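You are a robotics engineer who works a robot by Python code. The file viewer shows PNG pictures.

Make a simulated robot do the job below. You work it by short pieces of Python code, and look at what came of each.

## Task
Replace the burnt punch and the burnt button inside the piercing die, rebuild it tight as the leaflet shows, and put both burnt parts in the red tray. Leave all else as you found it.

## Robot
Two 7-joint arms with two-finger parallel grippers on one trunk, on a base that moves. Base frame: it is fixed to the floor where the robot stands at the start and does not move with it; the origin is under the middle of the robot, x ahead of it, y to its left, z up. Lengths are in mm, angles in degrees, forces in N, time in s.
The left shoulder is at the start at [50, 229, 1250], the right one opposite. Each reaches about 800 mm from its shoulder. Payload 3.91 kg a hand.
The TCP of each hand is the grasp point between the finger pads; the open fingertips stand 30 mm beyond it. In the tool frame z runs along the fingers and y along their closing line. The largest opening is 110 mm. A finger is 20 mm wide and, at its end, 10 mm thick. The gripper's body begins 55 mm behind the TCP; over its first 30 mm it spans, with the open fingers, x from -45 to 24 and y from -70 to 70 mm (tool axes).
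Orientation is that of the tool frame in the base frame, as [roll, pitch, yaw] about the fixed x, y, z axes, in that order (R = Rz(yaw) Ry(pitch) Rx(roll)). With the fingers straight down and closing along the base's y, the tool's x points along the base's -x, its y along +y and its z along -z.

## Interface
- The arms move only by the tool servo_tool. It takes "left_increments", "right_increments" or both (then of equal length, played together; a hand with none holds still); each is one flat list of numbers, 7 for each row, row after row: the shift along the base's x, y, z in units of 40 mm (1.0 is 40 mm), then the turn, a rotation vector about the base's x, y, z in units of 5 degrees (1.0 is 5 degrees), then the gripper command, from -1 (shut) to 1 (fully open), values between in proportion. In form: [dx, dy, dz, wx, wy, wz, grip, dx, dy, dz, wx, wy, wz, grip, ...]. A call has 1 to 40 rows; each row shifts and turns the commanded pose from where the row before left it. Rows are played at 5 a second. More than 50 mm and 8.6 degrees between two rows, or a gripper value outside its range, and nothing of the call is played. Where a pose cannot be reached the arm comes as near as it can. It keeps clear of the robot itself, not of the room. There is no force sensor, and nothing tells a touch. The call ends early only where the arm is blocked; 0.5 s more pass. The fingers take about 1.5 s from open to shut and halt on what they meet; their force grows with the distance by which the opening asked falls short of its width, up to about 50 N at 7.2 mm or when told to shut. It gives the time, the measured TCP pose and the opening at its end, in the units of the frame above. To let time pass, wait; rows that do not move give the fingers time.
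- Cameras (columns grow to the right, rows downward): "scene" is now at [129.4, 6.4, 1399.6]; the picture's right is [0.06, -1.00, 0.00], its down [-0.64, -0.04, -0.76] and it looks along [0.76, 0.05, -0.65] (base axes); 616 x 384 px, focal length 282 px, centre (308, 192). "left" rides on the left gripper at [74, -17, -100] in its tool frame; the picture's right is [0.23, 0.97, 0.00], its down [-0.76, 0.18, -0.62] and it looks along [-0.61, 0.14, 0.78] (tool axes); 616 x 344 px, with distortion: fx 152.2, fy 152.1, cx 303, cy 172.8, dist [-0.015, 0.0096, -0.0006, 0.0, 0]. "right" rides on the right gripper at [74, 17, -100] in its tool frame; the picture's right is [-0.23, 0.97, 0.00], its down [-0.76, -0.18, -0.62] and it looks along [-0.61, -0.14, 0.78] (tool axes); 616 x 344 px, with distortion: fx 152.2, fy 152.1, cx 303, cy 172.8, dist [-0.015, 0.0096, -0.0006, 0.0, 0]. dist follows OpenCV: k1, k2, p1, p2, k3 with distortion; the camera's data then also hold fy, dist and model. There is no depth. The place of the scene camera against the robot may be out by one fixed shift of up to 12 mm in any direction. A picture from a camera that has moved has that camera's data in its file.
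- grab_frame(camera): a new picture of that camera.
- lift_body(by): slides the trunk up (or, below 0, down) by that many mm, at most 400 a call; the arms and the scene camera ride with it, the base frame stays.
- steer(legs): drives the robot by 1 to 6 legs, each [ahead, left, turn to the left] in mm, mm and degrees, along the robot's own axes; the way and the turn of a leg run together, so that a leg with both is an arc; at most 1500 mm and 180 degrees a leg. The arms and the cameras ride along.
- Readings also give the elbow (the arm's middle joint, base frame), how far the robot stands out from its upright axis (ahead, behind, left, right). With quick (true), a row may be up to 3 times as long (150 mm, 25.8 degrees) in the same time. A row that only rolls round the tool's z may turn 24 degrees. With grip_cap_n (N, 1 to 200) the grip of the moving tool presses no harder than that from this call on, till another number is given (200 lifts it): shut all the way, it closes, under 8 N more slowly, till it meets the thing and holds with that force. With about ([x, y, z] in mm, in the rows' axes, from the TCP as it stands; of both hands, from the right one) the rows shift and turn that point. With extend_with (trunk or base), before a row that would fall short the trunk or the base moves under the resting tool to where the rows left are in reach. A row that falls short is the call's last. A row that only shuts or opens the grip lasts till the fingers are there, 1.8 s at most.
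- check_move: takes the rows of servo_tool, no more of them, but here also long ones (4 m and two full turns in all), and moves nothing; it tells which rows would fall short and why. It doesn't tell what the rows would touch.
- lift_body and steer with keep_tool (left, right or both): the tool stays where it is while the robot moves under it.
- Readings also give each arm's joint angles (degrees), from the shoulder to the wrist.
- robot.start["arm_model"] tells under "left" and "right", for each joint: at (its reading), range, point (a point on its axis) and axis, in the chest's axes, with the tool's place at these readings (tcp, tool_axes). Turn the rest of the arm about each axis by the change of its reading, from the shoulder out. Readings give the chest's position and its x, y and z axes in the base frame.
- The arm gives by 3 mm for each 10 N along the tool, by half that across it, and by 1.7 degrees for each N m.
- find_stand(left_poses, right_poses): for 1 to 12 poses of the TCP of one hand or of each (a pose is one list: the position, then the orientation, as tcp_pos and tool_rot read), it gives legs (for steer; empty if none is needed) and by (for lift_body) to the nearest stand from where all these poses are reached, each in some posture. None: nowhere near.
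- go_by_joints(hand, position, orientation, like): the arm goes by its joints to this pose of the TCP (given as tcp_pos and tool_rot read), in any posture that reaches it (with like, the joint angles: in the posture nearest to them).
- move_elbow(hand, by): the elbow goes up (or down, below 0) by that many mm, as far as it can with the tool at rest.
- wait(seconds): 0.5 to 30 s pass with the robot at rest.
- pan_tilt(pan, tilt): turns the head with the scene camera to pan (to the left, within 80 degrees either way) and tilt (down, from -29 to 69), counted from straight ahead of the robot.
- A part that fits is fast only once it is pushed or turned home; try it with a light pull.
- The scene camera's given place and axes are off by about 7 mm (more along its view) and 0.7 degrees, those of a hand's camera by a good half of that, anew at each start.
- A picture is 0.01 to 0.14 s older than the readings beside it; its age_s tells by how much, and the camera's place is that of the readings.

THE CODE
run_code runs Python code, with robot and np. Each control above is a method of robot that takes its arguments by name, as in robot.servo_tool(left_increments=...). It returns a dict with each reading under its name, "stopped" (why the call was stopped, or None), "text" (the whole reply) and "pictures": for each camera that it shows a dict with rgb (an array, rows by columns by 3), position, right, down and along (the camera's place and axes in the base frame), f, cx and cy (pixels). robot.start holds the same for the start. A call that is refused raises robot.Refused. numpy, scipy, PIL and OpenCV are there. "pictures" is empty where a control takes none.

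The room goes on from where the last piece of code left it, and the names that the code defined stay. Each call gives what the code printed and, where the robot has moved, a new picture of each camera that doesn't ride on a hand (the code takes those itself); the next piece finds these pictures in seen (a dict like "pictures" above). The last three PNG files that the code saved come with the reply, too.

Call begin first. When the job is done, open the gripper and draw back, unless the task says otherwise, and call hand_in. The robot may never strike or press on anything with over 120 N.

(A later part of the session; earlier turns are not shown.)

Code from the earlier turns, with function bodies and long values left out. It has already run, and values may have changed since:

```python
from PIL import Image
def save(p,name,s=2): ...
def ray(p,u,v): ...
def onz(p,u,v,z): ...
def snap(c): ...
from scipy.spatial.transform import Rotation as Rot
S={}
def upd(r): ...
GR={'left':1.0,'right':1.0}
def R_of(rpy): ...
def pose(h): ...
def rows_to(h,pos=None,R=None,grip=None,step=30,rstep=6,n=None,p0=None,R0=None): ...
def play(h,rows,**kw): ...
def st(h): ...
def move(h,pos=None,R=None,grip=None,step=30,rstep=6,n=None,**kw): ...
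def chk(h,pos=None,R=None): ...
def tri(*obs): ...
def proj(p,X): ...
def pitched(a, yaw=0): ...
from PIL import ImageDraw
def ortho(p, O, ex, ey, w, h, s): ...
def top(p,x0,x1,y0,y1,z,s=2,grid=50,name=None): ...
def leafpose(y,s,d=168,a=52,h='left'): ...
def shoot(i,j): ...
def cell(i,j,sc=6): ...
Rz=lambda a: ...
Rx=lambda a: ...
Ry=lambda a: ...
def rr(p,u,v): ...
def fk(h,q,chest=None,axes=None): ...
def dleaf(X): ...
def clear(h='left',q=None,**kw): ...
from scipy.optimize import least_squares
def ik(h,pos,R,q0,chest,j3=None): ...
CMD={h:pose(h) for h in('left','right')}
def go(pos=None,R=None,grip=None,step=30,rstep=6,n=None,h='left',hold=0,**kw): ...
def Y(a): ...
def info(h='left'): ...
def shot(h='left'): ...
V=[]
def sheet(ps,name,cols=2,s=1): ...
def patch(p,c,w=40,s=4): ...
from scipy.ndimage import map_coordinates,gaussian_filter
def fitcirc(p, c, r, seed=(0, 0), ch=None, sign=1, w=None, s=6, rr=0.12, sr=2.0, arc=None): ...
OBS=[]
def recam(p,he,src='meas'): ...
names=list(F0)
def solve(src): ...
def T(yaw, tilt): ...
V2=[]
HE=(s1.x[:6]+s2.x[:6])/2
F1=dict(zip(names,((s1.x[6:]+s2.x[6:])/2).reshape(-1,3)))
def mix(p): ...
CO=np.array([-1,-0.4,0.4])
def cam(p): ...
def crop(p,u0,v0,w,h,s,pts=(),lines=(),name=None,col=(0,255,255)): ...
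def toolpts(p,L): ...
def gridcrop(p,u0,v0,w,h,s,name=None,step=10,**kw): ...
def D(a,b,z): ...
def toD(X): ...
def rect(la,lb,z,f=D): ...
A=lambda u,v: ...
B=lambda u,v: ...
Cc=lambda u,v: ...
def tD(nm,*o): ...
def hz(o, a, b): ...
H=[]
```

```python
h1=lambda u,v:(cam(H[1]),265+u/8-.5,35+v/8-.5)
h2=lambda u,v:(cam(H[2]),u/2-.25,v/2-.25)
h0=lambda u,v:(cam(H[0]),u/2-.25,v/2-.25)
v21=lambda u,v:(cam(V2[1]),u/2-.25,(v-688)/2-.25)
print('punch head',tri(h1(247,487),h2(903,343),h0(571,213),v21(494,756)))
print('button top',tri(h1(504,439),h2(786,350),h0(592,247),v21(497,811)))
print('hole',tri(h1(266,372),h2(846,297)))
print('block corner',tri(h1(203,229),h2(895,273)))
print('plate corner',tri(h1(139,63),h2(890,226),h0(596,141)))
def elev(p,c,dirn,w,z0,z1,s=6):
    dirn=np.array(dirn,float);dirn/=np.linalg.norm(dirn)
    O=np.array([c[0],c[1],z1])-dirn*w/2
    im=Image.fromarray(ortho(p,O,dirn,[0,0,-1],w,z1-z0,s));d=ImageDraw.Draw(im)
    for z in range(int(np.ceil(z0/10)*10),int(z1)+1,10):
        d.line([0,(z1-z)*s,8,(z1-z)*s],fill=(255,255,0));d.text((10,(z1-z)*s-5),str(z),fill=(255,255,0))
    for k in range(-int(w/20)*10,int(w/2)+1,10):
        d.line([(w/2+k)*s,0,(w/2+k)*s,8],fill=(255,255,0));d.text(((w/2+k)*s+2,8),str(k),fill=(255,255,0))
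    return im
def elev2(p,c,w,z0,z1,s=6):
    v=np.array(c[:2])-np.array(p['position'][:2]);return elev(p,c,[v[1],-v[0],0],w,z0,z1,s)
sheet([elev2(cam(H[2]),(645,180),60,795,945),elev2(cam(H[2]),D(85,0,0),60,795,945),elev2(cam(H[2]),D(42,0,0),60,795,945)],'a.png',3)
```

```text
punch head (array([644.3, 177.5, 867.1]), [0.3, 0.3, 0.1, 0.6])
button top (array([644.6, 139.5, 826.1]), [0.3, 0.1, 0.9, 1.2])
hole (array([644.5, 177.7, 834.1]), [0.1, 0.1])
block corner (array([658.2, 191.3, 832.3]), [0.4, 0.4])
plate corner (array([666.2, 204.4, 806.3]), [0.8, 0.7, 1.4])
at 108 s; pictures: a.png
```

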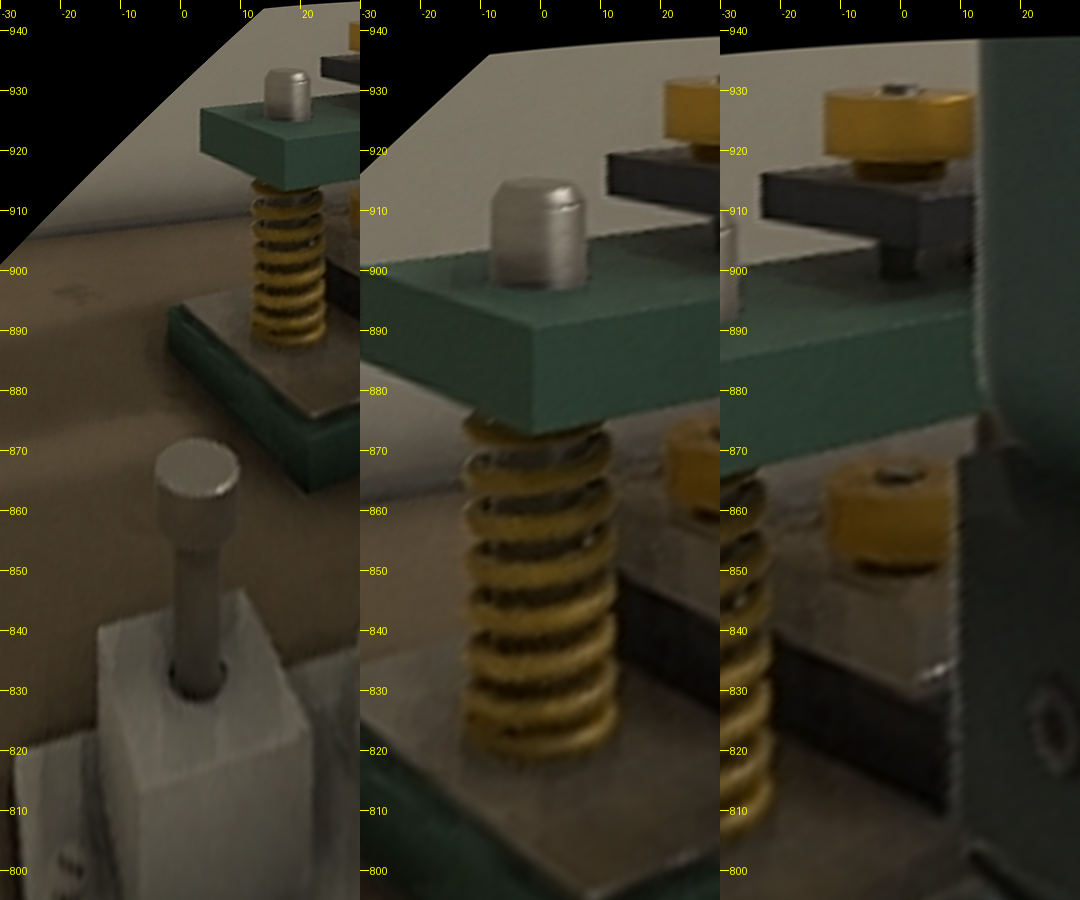

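```python
G=lambda w:float(np.clip(w/55-1,-1,1))
def grip(w,h='left',**kw):
    r=play(h,[[0]*6+[G(w)]],**kw);return S[h+'_finger_gap']
go([560,140,930],Y(270));go([700,130,1010],Y(270));info()
go([771,60,1010],Y(189));info()
print(grip(0));f0=shot();print(grip(40));f1=shot()
def fing(p,zt=30):
    g=p['gap']/2
    return [toolpts(p,[[10,sg*g,-20],[10,sg*g,30],[-10,sg*g,30],[-10,sg*g,-20]]) for sg in(1,-1)]+[toolpts(p,[[10,sg*g,30],[10,sg*(g+10),30],[10,sg*(g+10),0]]) for sg in(1,-1)]
sheet([gridcrop(cam(p),255,110,100,80,7,lines=L) for p in (f0,f1) for L in (fing(p),[])],'a.png',2)
```

```text
cmd [ 700.  130. 1010.] err [-0.6  0.  -0.6] [-0.1  0.2 -0. ] gap 109.7 J [  92.   62. -108.   84.  -88.   74.  111.] {'fore': 170, 'wrist': 97, 'cam': 165, 'elb_y': 215} t 110.3
cmd [ 771.   60. 1010.] err [0.5 0.7 0.1] [ 0.27  0.24 -0.  ] gap 109.7 J [  89.   45. -105.   69.  -85.   76.   32.] {'fore': 172, 'wrist': 120, 'cam': 197, 'elb_y': 156} t 113.4
0.2
39.7
at 116 s; pictures: scene, a.png
```

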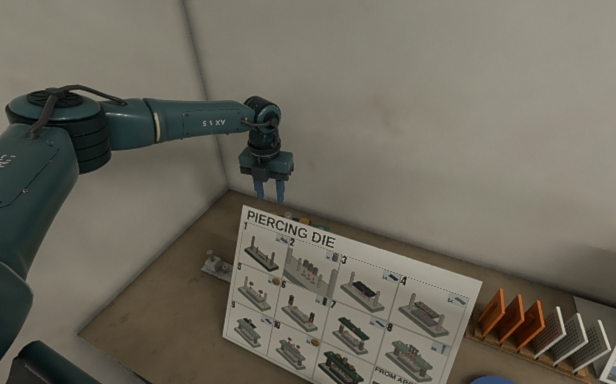

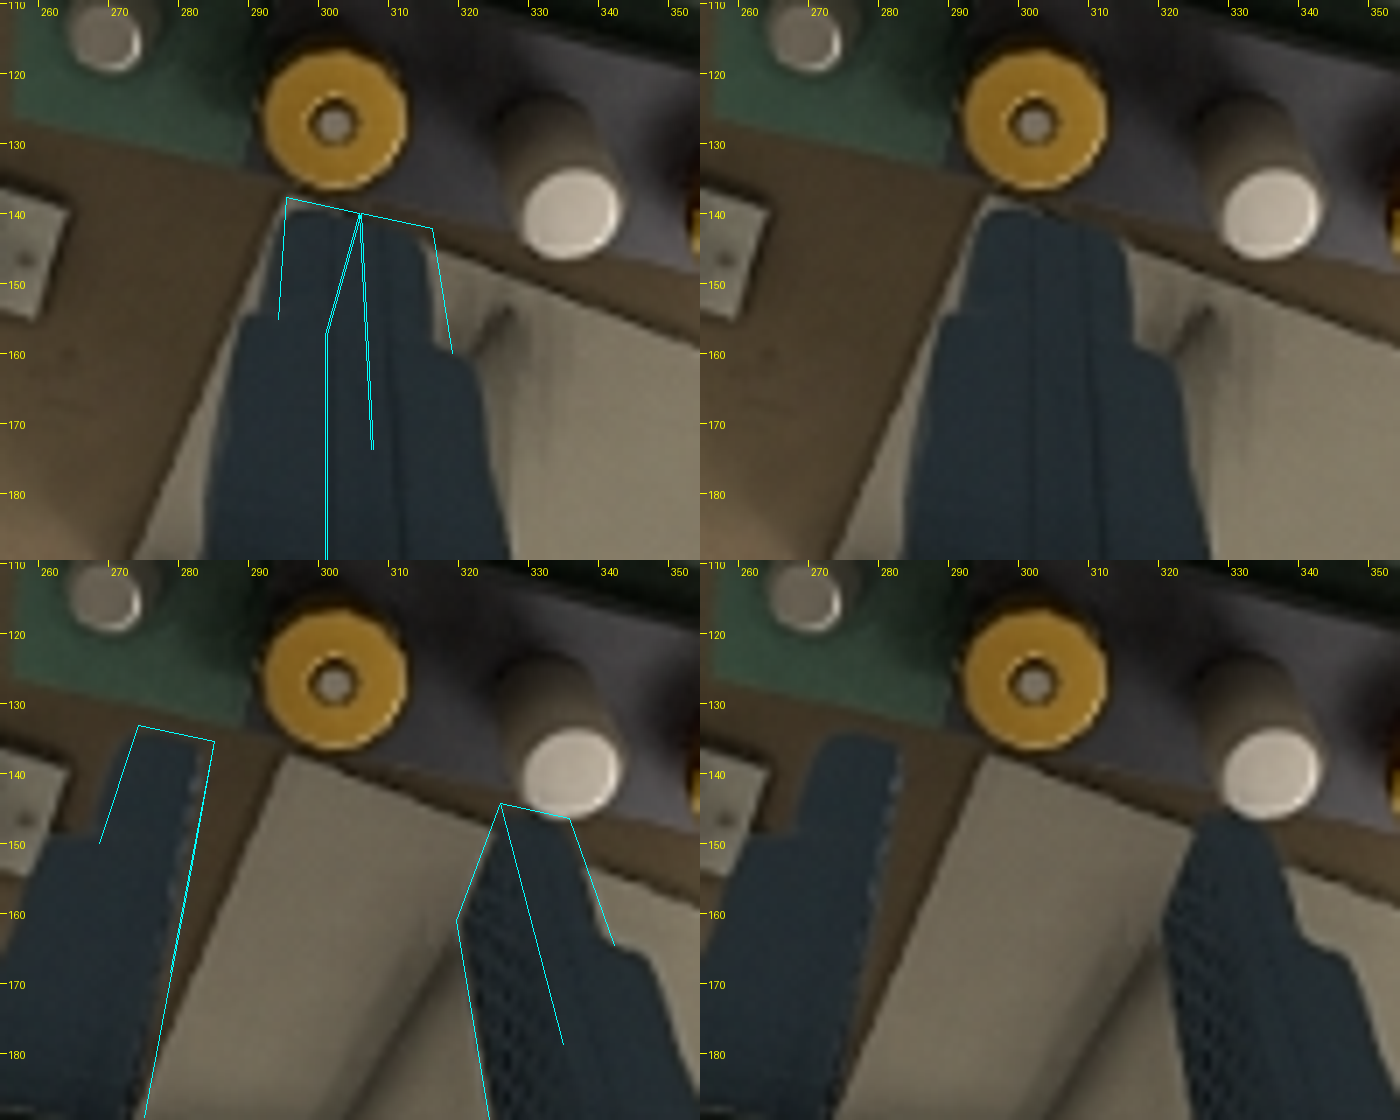

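```python
VV=V+V2+H+[f0]
idx={id(p):i for i,p in enumerate(VV)}
F2=dict(F1);F2['sp']=np.array([644.3,177.5,867.1]);F2['sb']=np.array([644.6,139.5,826.1])
F2['foot']=np.array([697.5,46.3,804.6]);F2['hc']=np.array([666.3,108.6,805.9]);F2['hc2']=np.array([666.2,204.4,806.3])
O2=list(OBS)
def addc(p,nm,r,**kw):
    c=cam(p);X,R,q=fitcirc(c,F2[nm],r,**kw);O2.append((idx[id(p)],nm,proj(c,X)[0]));return (X-F2[nm]).round(1),round(R,1),round(q,1)
yel=dict(ch=(1,0.3,-1))
print(addc(V2[0],'nutL',13,**yel),addc(V2[0],'postL',6.3),addc(V2[0],'shank',9.3),addc(V2[1],'postL',6.3))
print(addc(f0,'nutL',13,**yel),addc(f0,'shank',9.3),addc(f0,'postL',6.3))
def addp(nm,*os):
    for o,p in os: O2.append((idx[id(p)],nm,np.array(o[1:])))
addp('sp',(h1(247,487),H[1]),(h2(903,343),H[2]),(h0(571,213),H[0]),(v21(494,756),V2[1]))
addp('sb',(h1(504,439),H[1]),(h2(786,350),H[2]),(h0(592,247),H[0]),(v21(497,811),V2[1]))
addp('foot',(A(820,116),V[3]),(B(427,569),V[6]),(Cc(199,378),V2[1]),((0,836/2-.25,(818-688)/2-.25),H[1]),(h0(674,314),H[0]))
addp('hc',(A(1109,93),V[3]),(Cc(163,60),V2[1]),(B(236,595),V[6]),(h1(737,316),H[1]),(h0(628,265),H[0]))
addp('hc2',(h1(139,63),H[1]),(h2(890,226),H[2]),(h0(596,141),H[0]))
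nm2=list(F2);nP=len(nm2);nV=len(VV)
def f(x):
    he=x[:6];Pt=dict(zip(nm2,x[6:6+3*nP].reshape(-1,3)));dv=x[6+3*nP:].reshape(-1,6)
    cs=[]
    for p,d in zip(VV,dv):
        a,Ra=mix(p);cs.append(recam(p,he,(a+d[:3],Rot.from_rotvec(d[3:],degrees=True)*Ra)))
    r=np.concatenate([(proj(cs[i],Pt[nm])[0]-uv)/0.35 for i,nm,uv in O2])
    c=recam(f0,he,(np.zeros(3),Rot.identity()))
    ln=proj(c,[[10,0,30],[10,0,-20]])
    fr=[(np.interp(v,ln[:,1],ln[:,0])-u)/0.2 for u,v in[(305.5,145),(306.1,170)]]+[(ln[0,1]-140.4)/0.7]
    return np.r_[r,fr,he[:3]/3,he[3:]/.4,(dv/[.45,.45,.45,.1,.1,.1]).ravel()]
s3=least_squares(f,np.r_[HE,np.array(list(F2.values())).ravel(),np.zeros(6*nV)],loss='soft_l1')
HE=s3.x[:6];F2=dict(zip(nm2,s3.x[6:6+3*nP].reshape(-1,3)))
print(HE.round(2),np.sqrt(np.mean(s3.fun[:2*len(O2)]**2))*.35,s3.fun[2*len(O2):2*len(O2)+3])
for k,v in F2.items():print(k,v.round(1))
print(s3.x[6+3*nP:].reshape(-1,6).round(2))
```

```text
(array([-0. , -1.3,  0. ]), np.float64(12.9), np.float64(5.5)) (array([-0. , -1.1,  0. ]), np.float64(6.2), np.float64(5.8)) (array([-0.7, -0.5,  0. ]), np.float64(8.5), np.float64(4.8)) (array([-0.1, -1.1,  0. ]), np.float64(6.5), np.float64(5.6))
(array([-0.2,  0.8,  0. ]), np.float64(12.8), np.float64(6.4)) (array([-0.3,  1.1,  0. ]), np.float64(8.4), np.float64(7.9)) (array([-0.1,  1. ,  0. ]), np.float64(6.2), np.float64(5.7))
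[-0.25 -0.43 -0.6  -0.15 -0.37 -0.31] 0.1965058370642158 [-0.21865092  0.21351047 -0.99189204]
postR [789.8 -65.2 913.1]
nutR [783.2 -22.8 927.3]
shank [776.7  18.4 943.7]
nutL [770.2  60.  927. ]
postL [763.3 102.4 912.5]
sp [644.5 177.6 867.3]
sb [644.7 139.5 826.1]
foot [697.5  46.3 805.1]
hc [666.  108.7 806.1]
hc2 [666.1 204.7 806.2]
[[-0.57 -0.26 -0.1  -0.02  0.04 -0.01]
 [ 0.4  -0.12 -0.08 -0.01 -0.01 -0.01]
 [ 0.37 -0.46  0.35 -0.02 -0.02  0.  ]
 [ 0.2  -0.01  0.05 -0.01 -0.   -0.04]
 [ 0.12  0.34  0.1   0.05 -0.01 -0.02]
 [-0.36  0.41 -0.02  0.03  0.02  0.01]
 [-0.02  0.17 -0.37  0.    0.03  0.03]
 [-0.08 -0.08  0.07 -0.    0.01  0.01]
 [-0.45  0.22 -0.02  0.01  0.02  0.04]
 [ 0.29 -0.2   0.16 -0.03 -0.03  0.01]
 [ 0.06  0.25 -0.08  0.02 -0.    0.02]
 [-0.16  0.16 -0.01 -0.02  0.02 -0.02]
 [ 0.09  0.3  -0.18  0.1   0.01  0.02]
 [ 0.12  0.01 -0.07 -0.01 -0.02 -0.01]
 [ 0.06 -0.25  0.06  0.01 -0.01 -0.02]
 [-0.29 -0.85  0.13 -0.03  0.02  0.  ]]
at 116 s; pictures: none, as the robot has not moved
```

```python
DC=np.array([776.6,18.6,0]);DA=9.0
YEL=(1,0.3,-1)
def rel(p,X):
    a,Ra=mix(p);return Ra.inv().apply(np.array(X)-a)
def nutfit(p,c,z,**kw):
    X,R,q=fitcirc(cam(p),[c[0],c[1],z],13.0,ch=YEL,**kw);return X,R,q
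NL=F2['nutL'].copy();NR=F2['nutR'].copy()
go([NL[0],NL[1],1000]-CO,Y(69));go([NL[0],NL[1],966]-CO,Y(69),hold=2);info()
def rep():
    p=shot();X,R,q=nutfit(p,NL,927);off=X-mix(p)[0]
    print('nut-tcp',off.round(2),'R',round(R,2),'| via cmd',(off+CMD['left'][0]+CO-NL).round(2),'via meas',(off+p['meas'][0]-NL).round(2));return p
p=rep()
base=CMD['left'][0].copy()
for d in ([0.5,0,0],[1,0,0],[1,0.5,0],[1,1,0],[0,0,0]):
    go(base+d,hold=2);print(d,end=' ');p=rep()
robot.wait(seconds=1);p=rep()
gridcrop(cam(p),235,80,140,110,7,'a.png',lines=fing(p))
```

```text
cmd [771.2  60.4 965.6] err [-0.9 -2.2  0.9] [-0.22 -0.02 -0.1 ] gap 39.7 J [  83.   44. -104.   66.  -86.   71.  -89.] {'fore': 136, 'wrist': 115, 'cam': 104, 'elb_y': 148} t 121.4
nut-tcp [ -0.13   1.01 -39.25] R 12.92 | via cmd [-0.13  1.01 -0.27] via meas [-0.04 -0.83  0.23]
[0.5, 0, 0] nut-tcp [ -0.97   0.38 -39.3 ] R 12.91 | via cmd [-0.47  0.38 -0.32] via meas [-0.18 -0.56  0.28]
[1, 0, 0] nut-tcp [ -0.83   0.71 -39.25] R 12.93 | via cmd [ 0.17  0.71 -0.27] via meas [-0.14 -0.63  0.23]
[1, 0.5, 0] nut-tcp [ -0.86   0.72 -39.3 ] R 12.92 | via cmd [ 0.14  1.22 -0.32] via meas [-0.16 -0.62  0.28]
[1, 1, 0] nut-tcp [ -0.86   0.67 -39.3 ] R 12.92 | via cmd [ 0.14  1.67 -0.32] via meas [-0.16 -0.56  0.28]
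[0, 0, 0] nut-tcp [  0.19   1.24 -39.1 ] R 12.92 | via cmd [ 0.19  1.24 -0.12] via meas [-0.31  0.1   0.08]
nut-tcp [ -0.14   1.15 -39.1 ] R 12.94 | via cmd [-0.14  1.15 -0.12] via meas [-0.65  0.02  0.08]
at 126 s; pictures: scene, a.png
```

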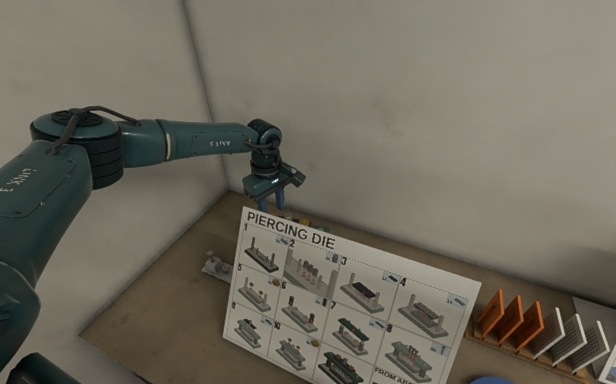

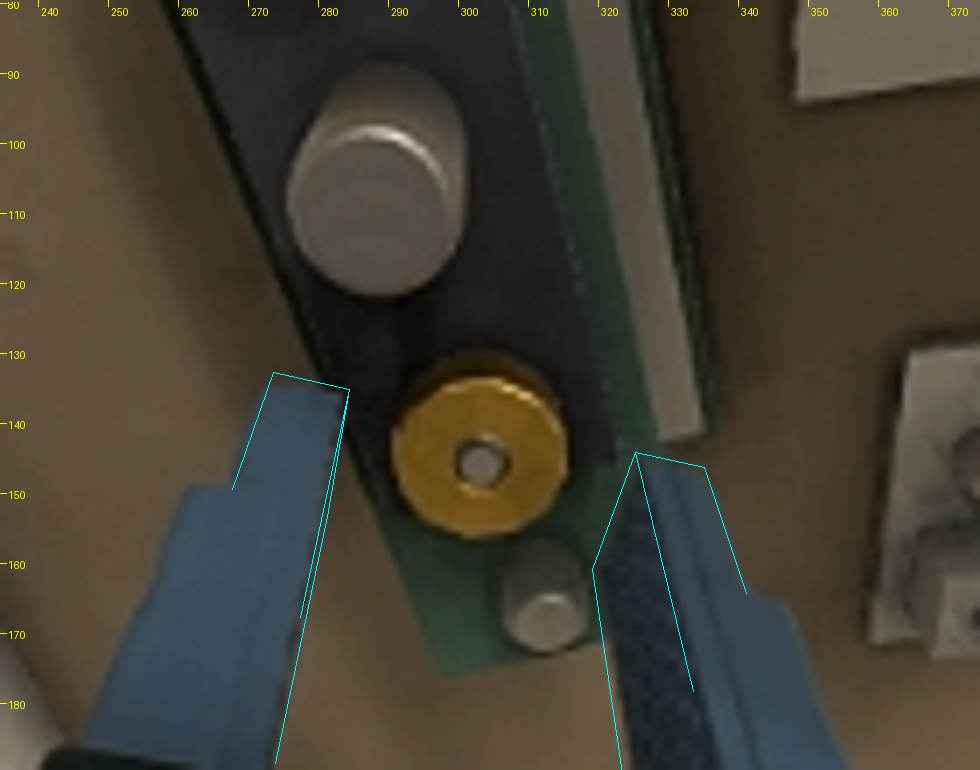

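```python
def goto(pos,R=None,tol=0.35,it=4,axes=(1,1,1),**kw):
    # closed loop on the measured pose
    pos=np.array(pos,float);ax=np.array(axes)
    go(pos-CO,R,hold=1,**kw)
    for i in range(it):
        e=(pose('left')[0]-pos)*ax
        if np.abs(e).max()<tol:break
        go(CMD['left'][0]-e*0.9,hold=1)
    return (pose('left')[0]-pos).round(1)
def flats(p,X,r=13):
    w=40;s=8;g=patch(cam(p),X,w,s).astype(float)@np.array(YEL);g=gaussian_filter(g,1.5)
    th=np.radians(np.arange(360));rs=np.arange(r-2,r+2,.05)
    v=map_coordinates(g,[(w/2-np.outer(np.cos(th),rs))*s,(w/2-np.outer(np.sin(th),rs))*s],order=1)
    e=rs[np.argmin(np.gradient(gaussian_filter(v,(1,4)),axis=1),1)]
    c={k:np.mean((e-e.mean())*np.exp(1j*k*th))*2 for k in (6,8,10,12,16)}
    return (np.degrees(np.angle(c[12]))/12+15)%30,{k:round(abs(v),2) for k,v in c.items()}
for q in (V[1],V[3],V[6],V[8],p):
    print([ (lambda f:(round(f[0]),f[1][12]))(flats(q,nutfit(q,N,927)[0])) for N in (NL,NR)])
```

```text
[(0, np.float64(0.13)), (30, np.float64(0.1))]
[(1, np.float64(0.14)), (30, np.float64(0.13))]
[(1, np.float64(0.1)), (0, np.float64(0.12))]
[(29, np.float64(0.11)), (3, np.float64(0.18))]
[(28, np.float64(0.08)), (30, np.float64(0.16))]
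at 126 s; pictures: none, as the robot has not moved
```

```python
print(goto([NL[0],NL[1]+0.5,947.5],Y(60)));info()
p0=shot()
print(grip(0));info()
for a in (67,75,90,105):
    e=go(None,Y(a),rstep=4);print(a,e,S['left_finger_gap'],S['left_joint angles'][6])
p1=shot()
print(grip(38));p2=shot()
print(flats(p2,nutfit(p2,NL,927)[0]),nutfit(p2,NL,927))
sheet([gridcrop(cam(p),225,50,160,140,4,pts=[F2[k] for k in names],step=20) for p in (p0,p2)],'a.png',2)
```

```text
[0.1 1.2 0.5]
cmd [771.2  62.4 947. ] err [-0.9 -0.7  1. ] [-0.14 -0.04  0.2 ] gap 39.7 J [  81.   43. -104.   64.  -87.   69.  -99.] {'fore': 121, 'wrist': 115, 'cam': 93, 'elb_y': 144} t 129.1
24.4
cmd [771.2  62.4 947. ] err [-0.5 -0.9  1.1] [-0.05 -0.09 -0.3 ] gap 24.4 J [  81.   43. -104.   64.  -87.   69.  -99.] {'fore': 121, 'wrist': 116, 'cam': 93, 'elb_y': 144} t 129.9
67 (array([-0.7, -0.8,  1.1]), array([-0.08, -0.18, -0.3 ])) 24.4 -92.1
75 (array([-0.8, -0.8,  1.2]), array([-0.12, -0.07,  0.  ])) 24.4 -83.7
90 (array([-0.8, -0.8,  1.2]), array([-0.2,  0.1, -0.2])) 24.4 -68.9
105 (array([-1. , -0.9,  1.3]), array([-0.12,  0.07, -0.1 ])) 24.4 -53.7
37.5
(np.float64(16.04102111837187), {6: np.float64(0.04), 8: np.float64(0.01), 10: np.float64(0.03), 12: np.float64(0.15), 16: np.float64(0.03)}) (array([769.78025786,  60.86076179, 927.        ]), np.float64(13.02852620460625), np.float64(6.335245131668348))
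at 135 s; pictures: scene, a.png
```

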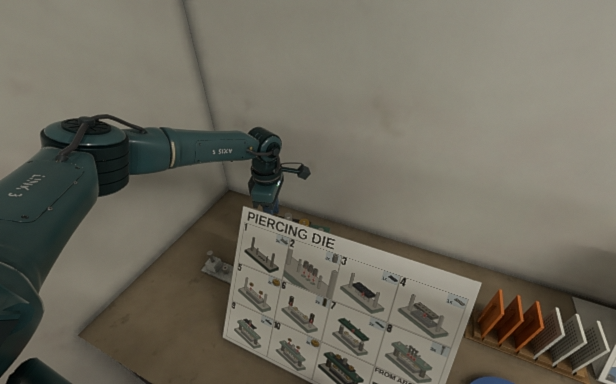

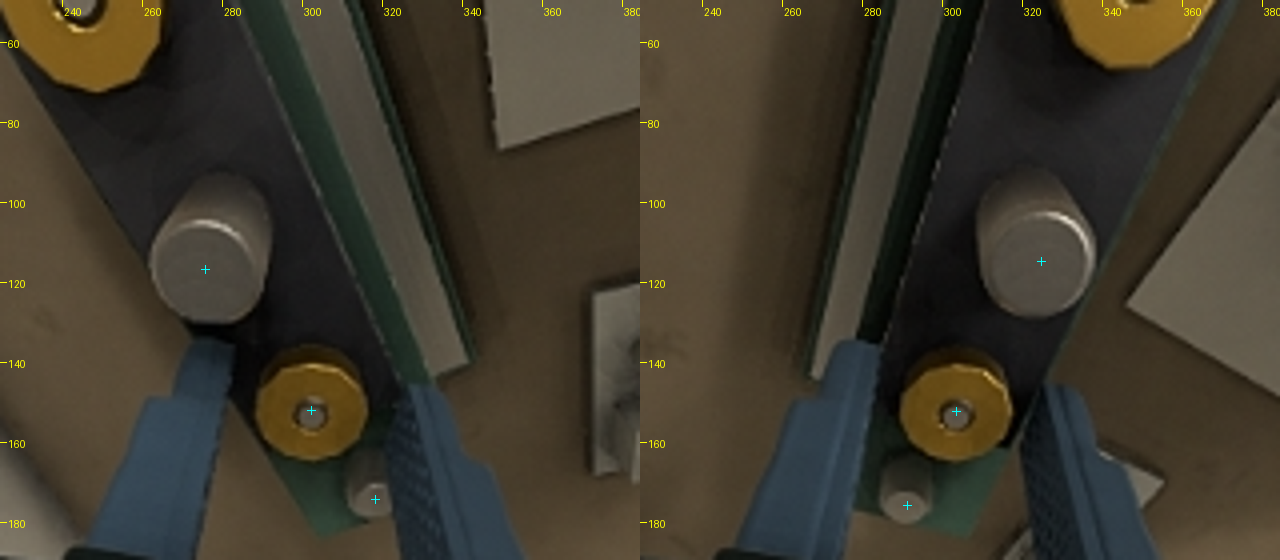

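```python
def cyaw():
    m=CMD['left'][1].as_matrix();return np.degrees(np.arctan2(-m[1,0],-m[0,0]))%360
def turn(a,dz=0,rstep=8,hold=0):
    # turn to absolute yaw a (0..330) without wrapping
    a0=cyaw();n=int(max(1,np.ceil(abs(a-a0)/rstep)))
    rows=[[0,0,dz/n/40,0,0,(a-a0)/n/5,GR['left']]]*n+[[0]*6+[GR['left']]]*hold
    r=play('left',rows)
    CMD['left']=(CMD['left'][0]+[0,0,dz],Rz(a-a0)*CMD['left'][1])
    pm,Rm=pose('left')
    if r['stopped']: print(r['text'][:300]);CMD['left']=(pm,Rm)
    return (pm-CMD['left'][0]-CO).round(1),(Rm*CMD['left'][1].inv()).as_rotvec(degrees=True).round(2)
def nuth(p,N,z0):
    c=cam(p);X,R,q=nutfit(p,N,z0,sr=4)
    o=c['position'];d=X-o;t=((N-o)[:2]@d[:2])/(d[:2]@d[:2]);P_=o+t*d
    return round(P_[2],1),round(float(np.linalg.norm((P_-N)[:2])),1),round(R*t,2),round(q,1)
goto([NL[0],NL[1],947.5]);turn(75,hold=1)
pa=shot();print(nuth(pa,NL,927))
print(grip(0));print(turn(300,dz=1));print(grip(38))
pb=shot();print(nuth(pb,NL,928))
turn(60,hold=1);pc=shot();print(nuth(pc,NL,928))
sheet([gridcrop(cam(p),265,115,80,70,6,pts=[NL],step=20) for p in (pa,pb,pc)],'a.png',3)
```

```text
(np.float64(927.5), 0.4, np.float64(12.87), np.float64(6.0))
24.0
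(array([-0.5, -1. ,  0.3]), array([0.31, 0.06, 0.3 ]))
38.0
(np.float64(926.7), 0.1, np.float64(12.94), np.float64(6.0))
(np.float64(928.8), 0.5, np.float64(12.82), np.float64(6.1))
at 153 s; pictures: scene, a.png
```

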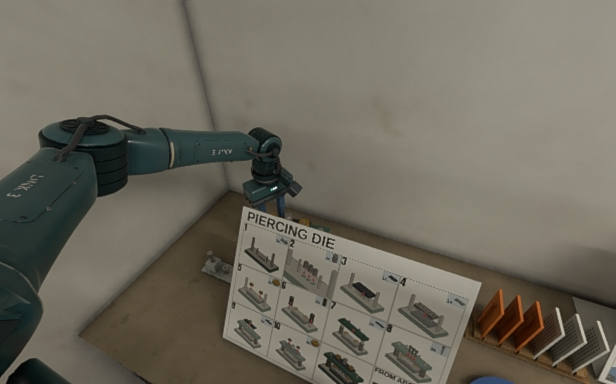

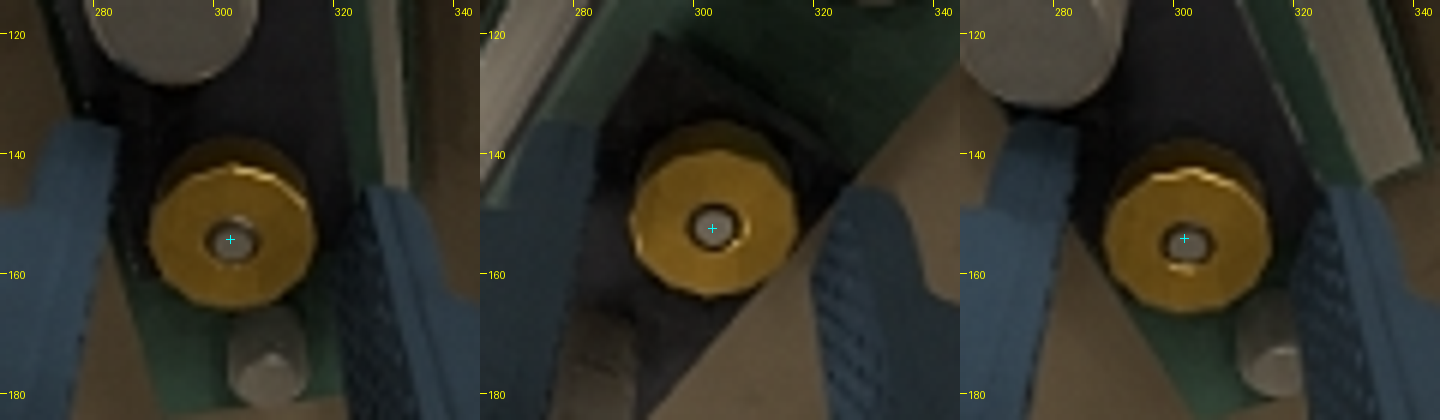

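```python
def nuth2(p,N,z0,ref=('shank',9.2)):
    c=cam(p);Xs,Rs,qs=fitcirc(c,F2[ref[0]],ref[1]);off=Xs-F2[ref[0]]
    c=dict(c);c['position']=c['position']-off
    X,R,q=fitcirc(c,[N[0],N[1],z0],13.0,ch=YEL,sr=4)
    o=c['position'];d=X-o;t=((N-o)[:2]@d[:2])/(d[:2]@d[:2]);P_=o+t*d
    return float(round(P_[2],1)),float(round(np.linalg.norm((P_-N)[:2]),1)),off.round(1)
print(nuth2(p0,NL,927),nuth2(pa,NL,927),nuth2(pc,NL,927))
ps=[]
for k in range(3):
    g_=grip(0);e=turn(300,dz=0.8,rstep=12);grip(38);turn(60,rstep=16,hold=1)
    p=shot();ps.append(p);print(g_,e,nuth2(p,NL,929+k),S['t'])
sheet([gridcrop(cam(p),265,115,80,70,6,pts=[NL],step=20) for p in ps],'a.png',3)
```

```text
(927.0, 0.0, array([0.2, 0.9, 0. ])) (926.9, 0.4, array([-0.8,  0.4,  0. ])) (928.3, 0.1, array([-0.5,  0.4,  0. ]))
24.3 (array([ 0.1,  0.9, -2.1]), array([0.04, 0.14, 0.5 ])) (929.3, 0.1, array([-0.1,  0.6,  0. ])) 162.7
24.3 (array([-0.1,  0.4, -0.6]), array([0.07, 0.27, 0.2 ])) (930.4, 0.6, array([-0.6,  0.4,  0. ])) 171.8
22.8 (array([ 0.6, -0.6, -4.5]), array([-0.01,  0.22,  0.1 ])) (931.4, 0.1, array([-0.2,  0.7,  0. ])) 181.5
at 182 s; pictures: scene, a.png
```

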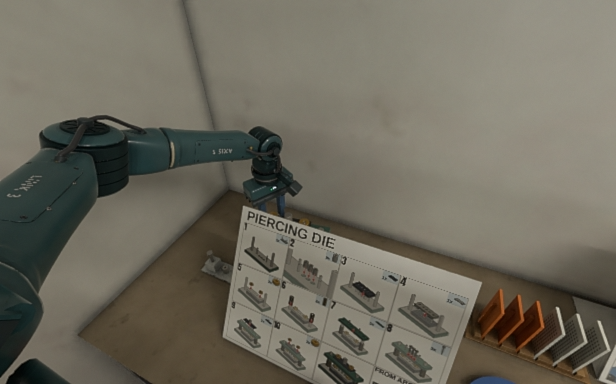

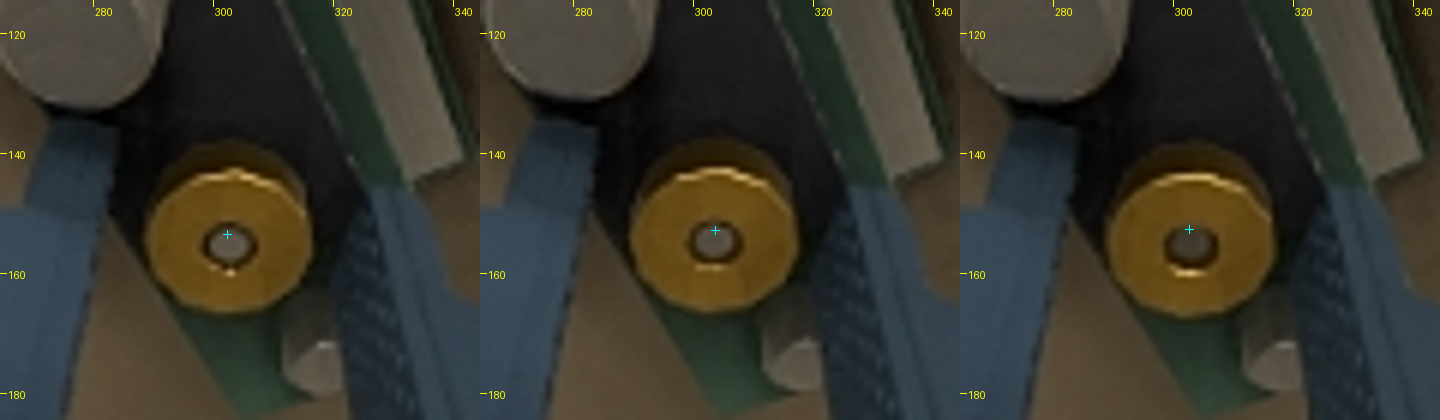

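```python
info();print(S['chest position'],S['trunk travel left (down, up)'])
print(grip(0));info()
for a in (120,180,240,300):
    e=turn(a,dz=0.25,rstep=12);print(a,e,S['left_finger_gap'],S['chest position'],S['left_joint angles'])
robot.wait(seconds=.5)
print(grip(38));info();turn(60,rstep=16,hold=1);info()
p=shot();print(nuth2(p,NL,932))
```

```text
cmd [770.9  60.8 950.7] err [-0.7 -1.  -2.8] [-0.05 -0.09 -0.1 ] gap 38.0 J [  80.   43. -102.   64.  -88.   70.  -98.] {'fore': 120, 'wrist': 114, 'cam': 92, 'elb_y': 144} t 181.5
[213.0, -281.2, 1284.2] [-501.0, 2.0]
24.3
cmd [770.9  60.8 950.7] err [-0.8 -0.9 -2.9] [-0.05 -0.09 -0.1 ] gap 24.3 J [  80.   43. -102.   64.  -88.   70.  -98.] {'fore': 120, 'wrist': 114, 'cam': 92, 'elb_y': 144} t 182.3
120 (array([ 0.5, -0.6, -3.2]), array([ 0.05, -0.09,  0.2 ])) 24.3 [213.9, -280.3, 1283.7] [81.6, 42.8, -104.3, 64.3, -86.9, 69.3, -37.9]
180 (array([ 0.7, -0.3, -3.3]), array([ 0.1,  0. , -0. ])) 24.3 [213.7, -280.1, 1281.0] [83.1, 42.6, -106.6, 64.4, -85.4, 68.7, 21.7]
240 (array([ 1.6,  0.2, -4.1]), array([0.1 , 0.17, 0.3 ])) 24.3 [213.5, -279.9, 1281.1] [82.9, 42.5, -106.3, 64.1, -85.4, 69.0, 81.8]
300 (array([ 1.3,  0.1, -4.2]), array([0.09, 0.05, 0.2 ])) 24.3 [213.5, -279.9, 1280.7] [85.2, 42.1, -110.6, 64.3, -82.6, 67.3, 141.7]
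38.3
cmd [770.9  60.8 951.7] err [-0.4 -2.3 -4. ] [0.09 0.05 0.2 ] gap 38.3 J [  85.   42. -111.   64.  -83.   67.  142.] {'fore': 124, 'wrist': 116, 'cam': 90, 'elb_y': 141} t 189.0
cmd [770.9  60.8 951.7] err [-1.4 -2.  -2.3] [-0.03 -0.45 -0.3 ] gap 38.3 J [  82.   43. -103.   65.  -88.   70.  -98.] {'fore': 121, 'wrist': 115, 'cam': 92, 'elb_y': 146} t 192.4
(932.2, 0.1, array([-0.5,  0.5,  0. ]))
at 192 s; pictures: scene
```

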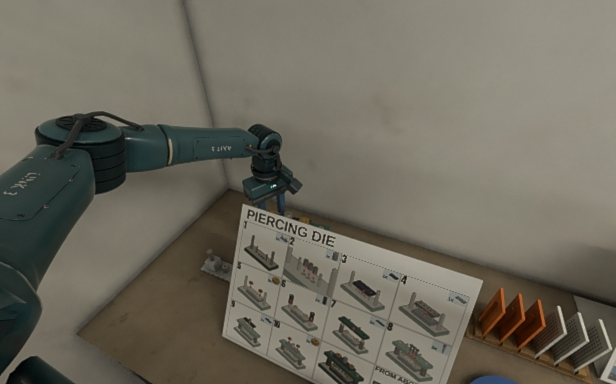

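```python
def mix(p):
    a,Ra=p['meas'];b,Rb=p['cmd']
    return (a, Rot.from_rotvec((Ra*Rb.inv()).as_rotvec()*0.6)*Rb)
def goto(pos,R=None,tol=0.4,it=4,axes=(1,1,1),**kw):
    global CO
    pos=np.array(pos,float);ax=np.array(axes)
    off=pose('left')[0]-CMD['left'][0]
    if np.linalg.norm(pos-pose('left')[0])>15: off=0.5*off+0.5*CO
    go(pos-off,R,hold=1,**kw)
    for i in range(it):
        e=(pose('left')[0]-pos)*ax
        if np.abs(e).max()<tol:break
        go(CMD['left'][0]-e*0.8,hold=1)
    CO=0.5*CO+0.5*(pose('left')[0]-CMD['left'][0])
    return (pose('left')[0]-pos).round(1)
zn=932.2
def unscrew_stroke(N,zn,ref=('shank',9.2)):
    e0=goto([N[0],N[1],zn+20.5],tol=0.6,it=2)
    g_=grip(0);turn(300,dz=1.0,rstep=12,hold=1);e=(pose('left')[0]-[N[0],N[1],zn+21.5]).round(1);g2=S['left_finger_gap']
    grip(38);turn(60,rstep=16,hold=1)
    p=shot();m=nuth2(p,N,zn+1,ref);print(e0,g_,g2,e,m,S['chest position'][2],S['t'])
    return m[0],p
NLg=NL+[-0.2,0.5,0]
ps=[]
for k in range(3):
    zn,p=unscrew_stroke(NL,zn);ps.append(p)
sheet([gridcrop(cam(p),265,115,80,70,6,pts=[NL],step=20) for p in ps],'a.png',3)
```

```text
[ 0.4 -0.   0. ] 24.4 24.4 [ 0.5 -1.   1.5] (932.4, 0.0, array([-0.7, -0.6,  0. ])) 1278.2 202.4
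[-0.8 -0.3 -0.1] 23.0 23.0 [ 0.6 -0.6  2.3] (932.9, 0.4, array([ 0.2, -0.4,  0. ])) 1283.6 213.4
[ 0.4  0.1 -0.5] 24.3 24.3 [-0.  -0.9  0.4] (932.0, 0.2, array([0.9, 0.2, 0. ])) 1282.3 224.0
at 224 s; pictures: scene, a.png
```

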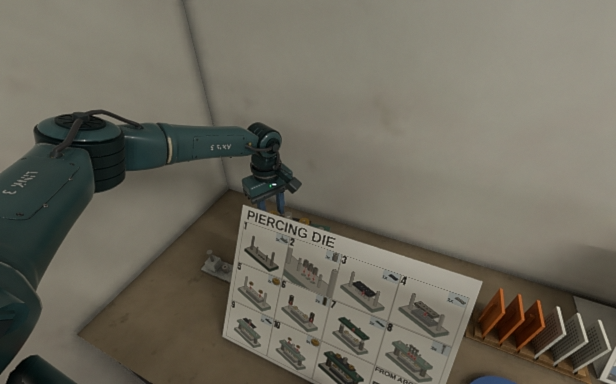

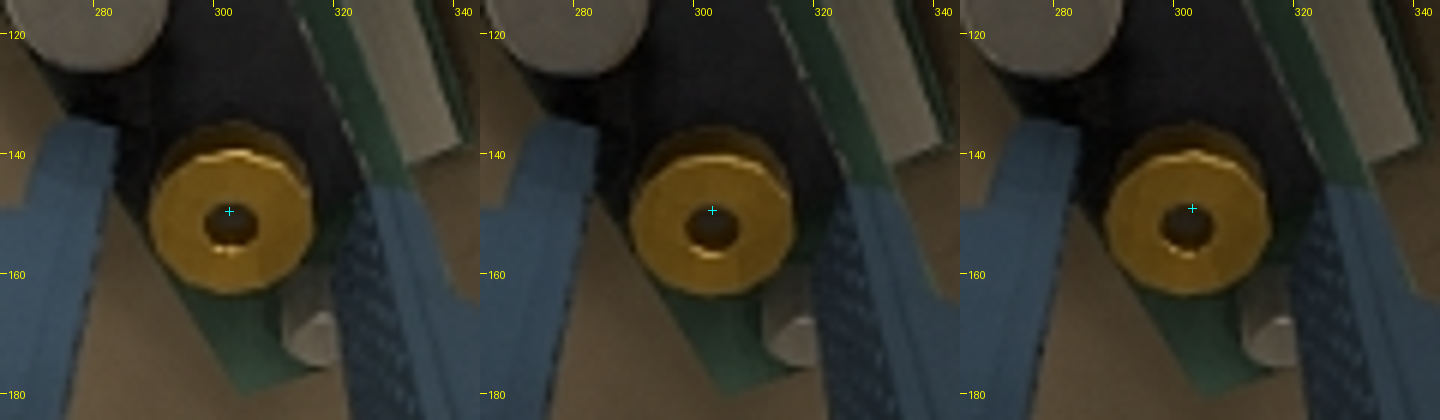

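```python
ch=[213.5,-280,1282]
for z in (835,930):
  print('z',z)
  for x in (430,490,550,600,700):
    row=[]
    for y in (-40,20,80,130,180,230):
        o=[]
        for j3 in (-105,-135):
            q,e=ik('left',np.array([x,y,z]),Y(99),np.array([80,50,j3,90,-90,55,-50.]),ch,j3)
            o.append(clear('left',q,chest=ch,axes=np.eye(3))['elb_y'] if e<1 else -1)
        row.append(f'{y}:{o[0]}/{o[1]}')
    print(x,'  '.join(row))
```

```text
z 835
430 -40:217/197  20:241/233  80:253/251  130:258/257  180:259/259  230:260/259
490 -40:205/181  20:230/218  80:245/239  130:252/249  180:255/254  230:257/256
550 -40:189/161  20:215/197  80:232/221  130:241/233  180:245/240  230:247/243
600 -40:172/141  20:198/176  80:216/200  130:226/214  180:231/222  230:234/225
700 -40:122/90  20:148/121  80:167/144  130:176/157  180:180/164  230:176/163
z 930
430 -40:236/225  20:256/255  80:259/258  130:257/250  180:253/239  230:251/230
490 -40:225/208  20:248/243  80:258/257  130:260/259  180:259/258  230:259/256
550 -40:210/187  20:235/224  80:249/244  130:255/253  180:257/257  230:258/258
600 -40:194/167  20:220/203  80:236/226  130:244/238  180:249/245  230:251/248
700 -40:149/116  20:175/150  80:194/174  130:204/188  180:210/196  230:211/199
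at 224 s; pictures: none, as the robot has not moved
```

```python
print(goto([NL[0],NL[1],932.4+20.5]));print(grip(0))
turn(279,dz=1,rstep=12,hold=1)
print(goto([NL[0],NL[1],954]));pa=shot()
goto([NL[0],NL[1],959],step=3);pb=shot()
def dieov(p):
    return gridcrop(cam(p),225,50,160,140,4,pts=[F2[k] for k in names],lines=[rect(56,20,912.5),rect(105,27,897)],step=20)
sheet([dieov(pa),dieov(pb)],'a.png',2);info()
```

```text
[-0.  -0.4  1.5]
24.7
[-0.2 -0.  -0.4]
cmd [770.7  62.8 957.2] err [-1.4 -3.9  1.8] [-0.03  0.2  -0.  ] gap 24.7 J [  84.   43. -107.   65.  -85.   69.  121.] {'fore': 131, 'wrist': 115, 'cam': 118, 'elb_y': 146} t 236.1
at 236 s; pictures: scene, a.png
```

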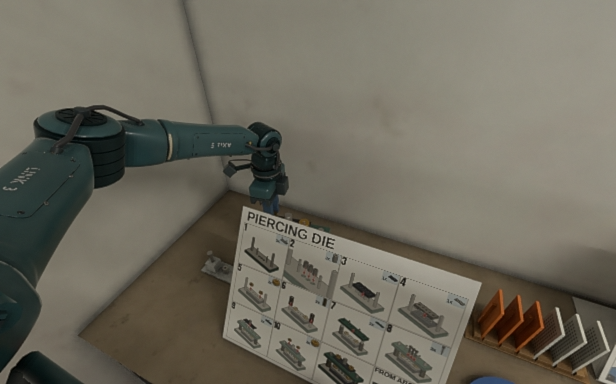

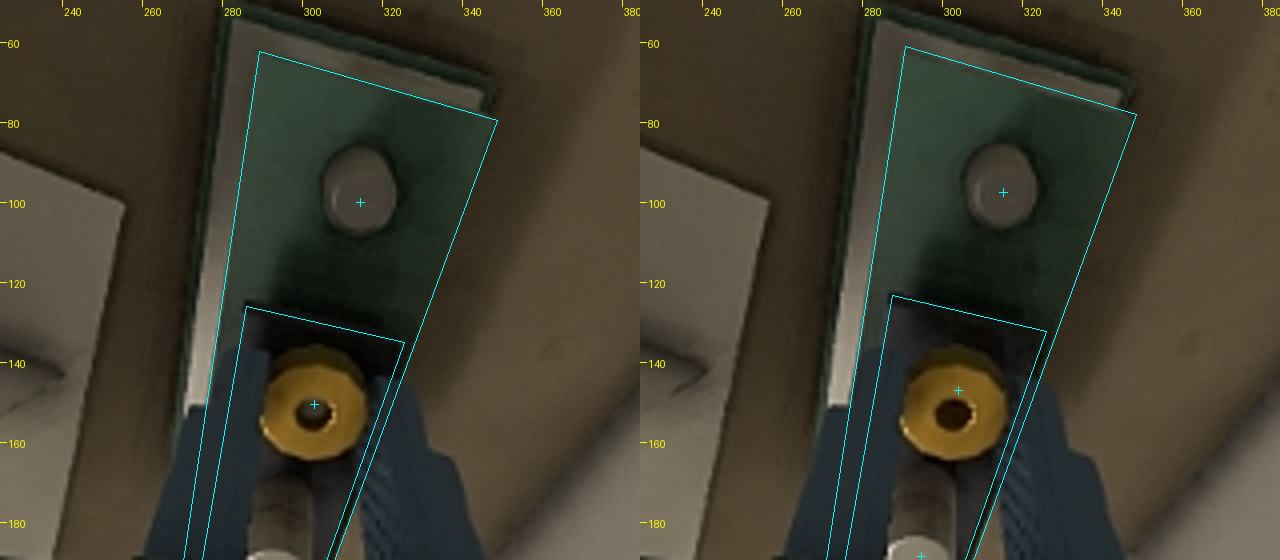

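```python
def rel_go(d,**kw): return go(CMD['left'][0]+np.array(d,float),**kw)
rel_go([0,-1.5,0]);rel_go([0,0,16],step=3);info()
pa=shot()
rel_go([0,0,25],step=15)
def inhand(p,r,z0,ch=YEL,sr=3):
    # circle centre in tool frame, assuming it lies at tool depth z0
    a,Ra=mix(p);c=a+Ra.apply([0,0,z0]);X,R,q=fitcirc(cam(p),c,r,ch=ch,sr=sr);return rel(p,X).round(2),round(R,2),round(q,1)
pb=shot();print(inhand(pb,13,21))
PK={}
go([706,175,995]-CO,Y(279));goto([706,175,860]);info()
pc=shot()
sheet([dieov(pa),dieov(pc)],'a.png',2)
```

```text
cmd [770.7  61.3 973.2] err [-1.8 -2.9  0.7] [-0.03  0.2  -0.  ] gap 24.7 J [  86.   44. -107.   67.  -85.   71.  122.] {'fore': 144, 'wrist': 115, 'cam': 119, 'elb_y': 149} t 238.3
(array([ 0.37, -0.12, 21.  ]), np.float64(12.52), np.float64(5.4))
cmd [706.8 177.7 858.5] err [-0.8 -2.8  1.4] [-0.03  0.2   0.  ] gap 24.7 J [  72.   52. -108.   59.  -82.   56.  105.] {'fore': 129, 'wrist': 136, 'cam': 208, 'elb_y': 183} t 242.2
at 242 s; pictures: scene, a.png
```

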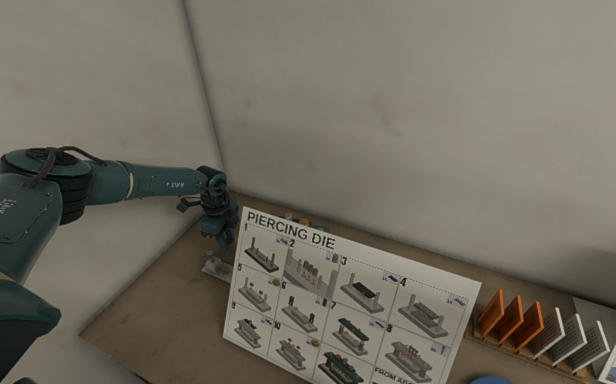

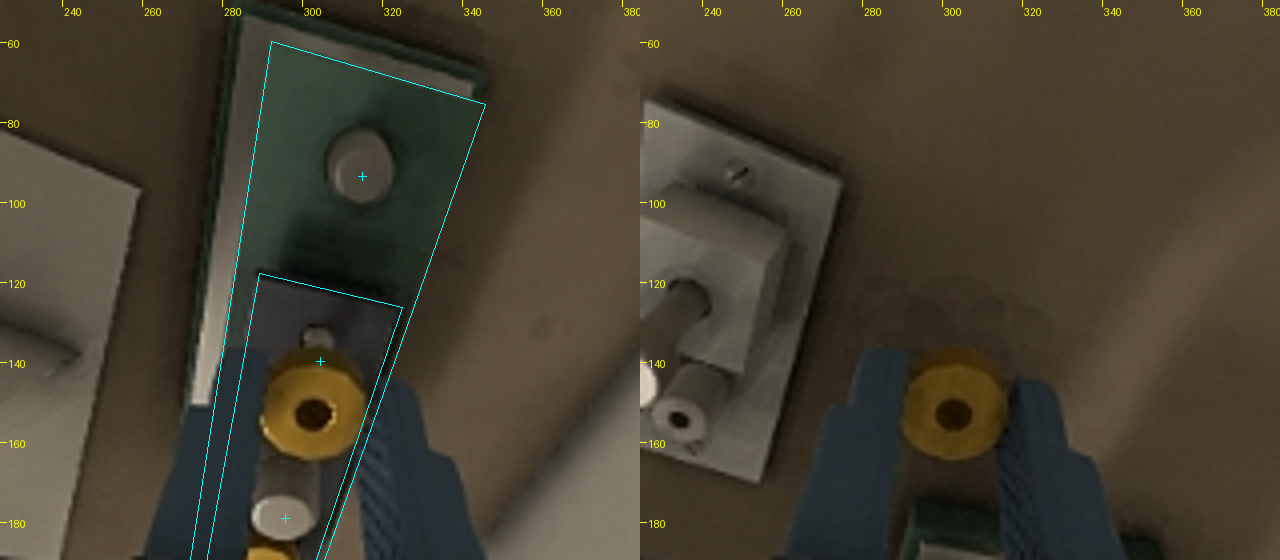

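```python
def descend(zmin,step=1.0,thr=1.6,verbose=True):
    # go down until the measured height stops following
    z0=pose('left')[0][2];c0=CMD['left'][0][2];tr=[]
    while True:
        rel_go([0,0,-step],hold=1)
        zm=pose('left')[0][2];zc=z0+CMD['left'][0][2]-c0;tr.append((round(float(zc),1),round(float(zm),1)))
        if zm-zc>thr or zc<=zmin:break
    if verbose:print(tr)
    return zm,zm-zc
goto([706,175,842])
print(descend(833))
```

```text
[(840.3, 839.7), (839.3, 838.7), (838.3, 836.6), (837.3, 836.4), (836.3, 836.0), (835.3, 836.2), (834.3, 836.2)]
(np.float64(836.2), np.float64(1.8999999999999773))
at 248 s; pictures: scene
```

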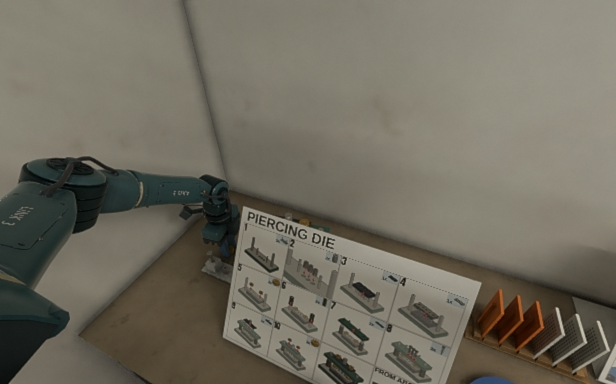

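```python
rel_go([0,0,1.3],hold=1);PK['nTL']=pose('left')[0].copy();print(grip(38));pa=shot()
rel_go([0,0,25],step=8);go([706,175,1000]-CO);
go([NR[0],NR[1],1000]-CO);turn(240)
goto([NR[0],NR[1],975]);pb=shot()
def diefit(p,keys=('postR','nutR','shank','postL')):
    out={}
    for k in keys:
        X,R,q=fitcirc(cam(p),F2[k],dict(postR=6.3,postL=6.3,shank=9.2,nutR=13,nutL=13)[k],ch=YEL if 'nut' in k else None,sr=3)
        out[k]=((X-F2[k])[:2].round(1).tolist(),round(float(q),1))
    return out
print(diefit(pb));turn(60,rstep=16);goto([NR[0],NR[1],975]);pc=shot();print(diefit(pc));info()
print(flats(pc,nutfit(pc,NR,927)[0]))
sheet([dieov(pa),dieov(pb),dieov(pc)],'a.png',2)
```

```text
38.4
{'postR': ([0.1, -0.1], 7.4), 'nutR': ([1.2, -0.5], 8.0), 'shank': ([-0.0, -0.1], 3.3), 'postL': ([-3.0, -1.0], -0.0)}
{'postR': ([0.6, -0.4], 5.4), 'nutR': ([0.5, -0.4], 5.8), 'shank': ([1.5, -1.2], 3.0), 'postL': ([-4.8, 3.5], 1.6)}
cmd [784.5 -20.9 973.7] err [-0.5 -2.1  1.6] [ 0.07 -0.27 -0.  ] gap 38.4 J [  84.   35. -103.   66.  -88.   73.  -88.] {'fore': 143, 'wrist': 128, 'cam': 107, 'elb_y': 110} t 263.7
(np.float64(29.117903922962284), {6: np.float64(0.05), 8: np.float64(0.01), 10: np.float64(0.03), 12: np.float64(0.16), 16: np.float64(0.03)})
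at 264 s; pictures: scene, a.png
```

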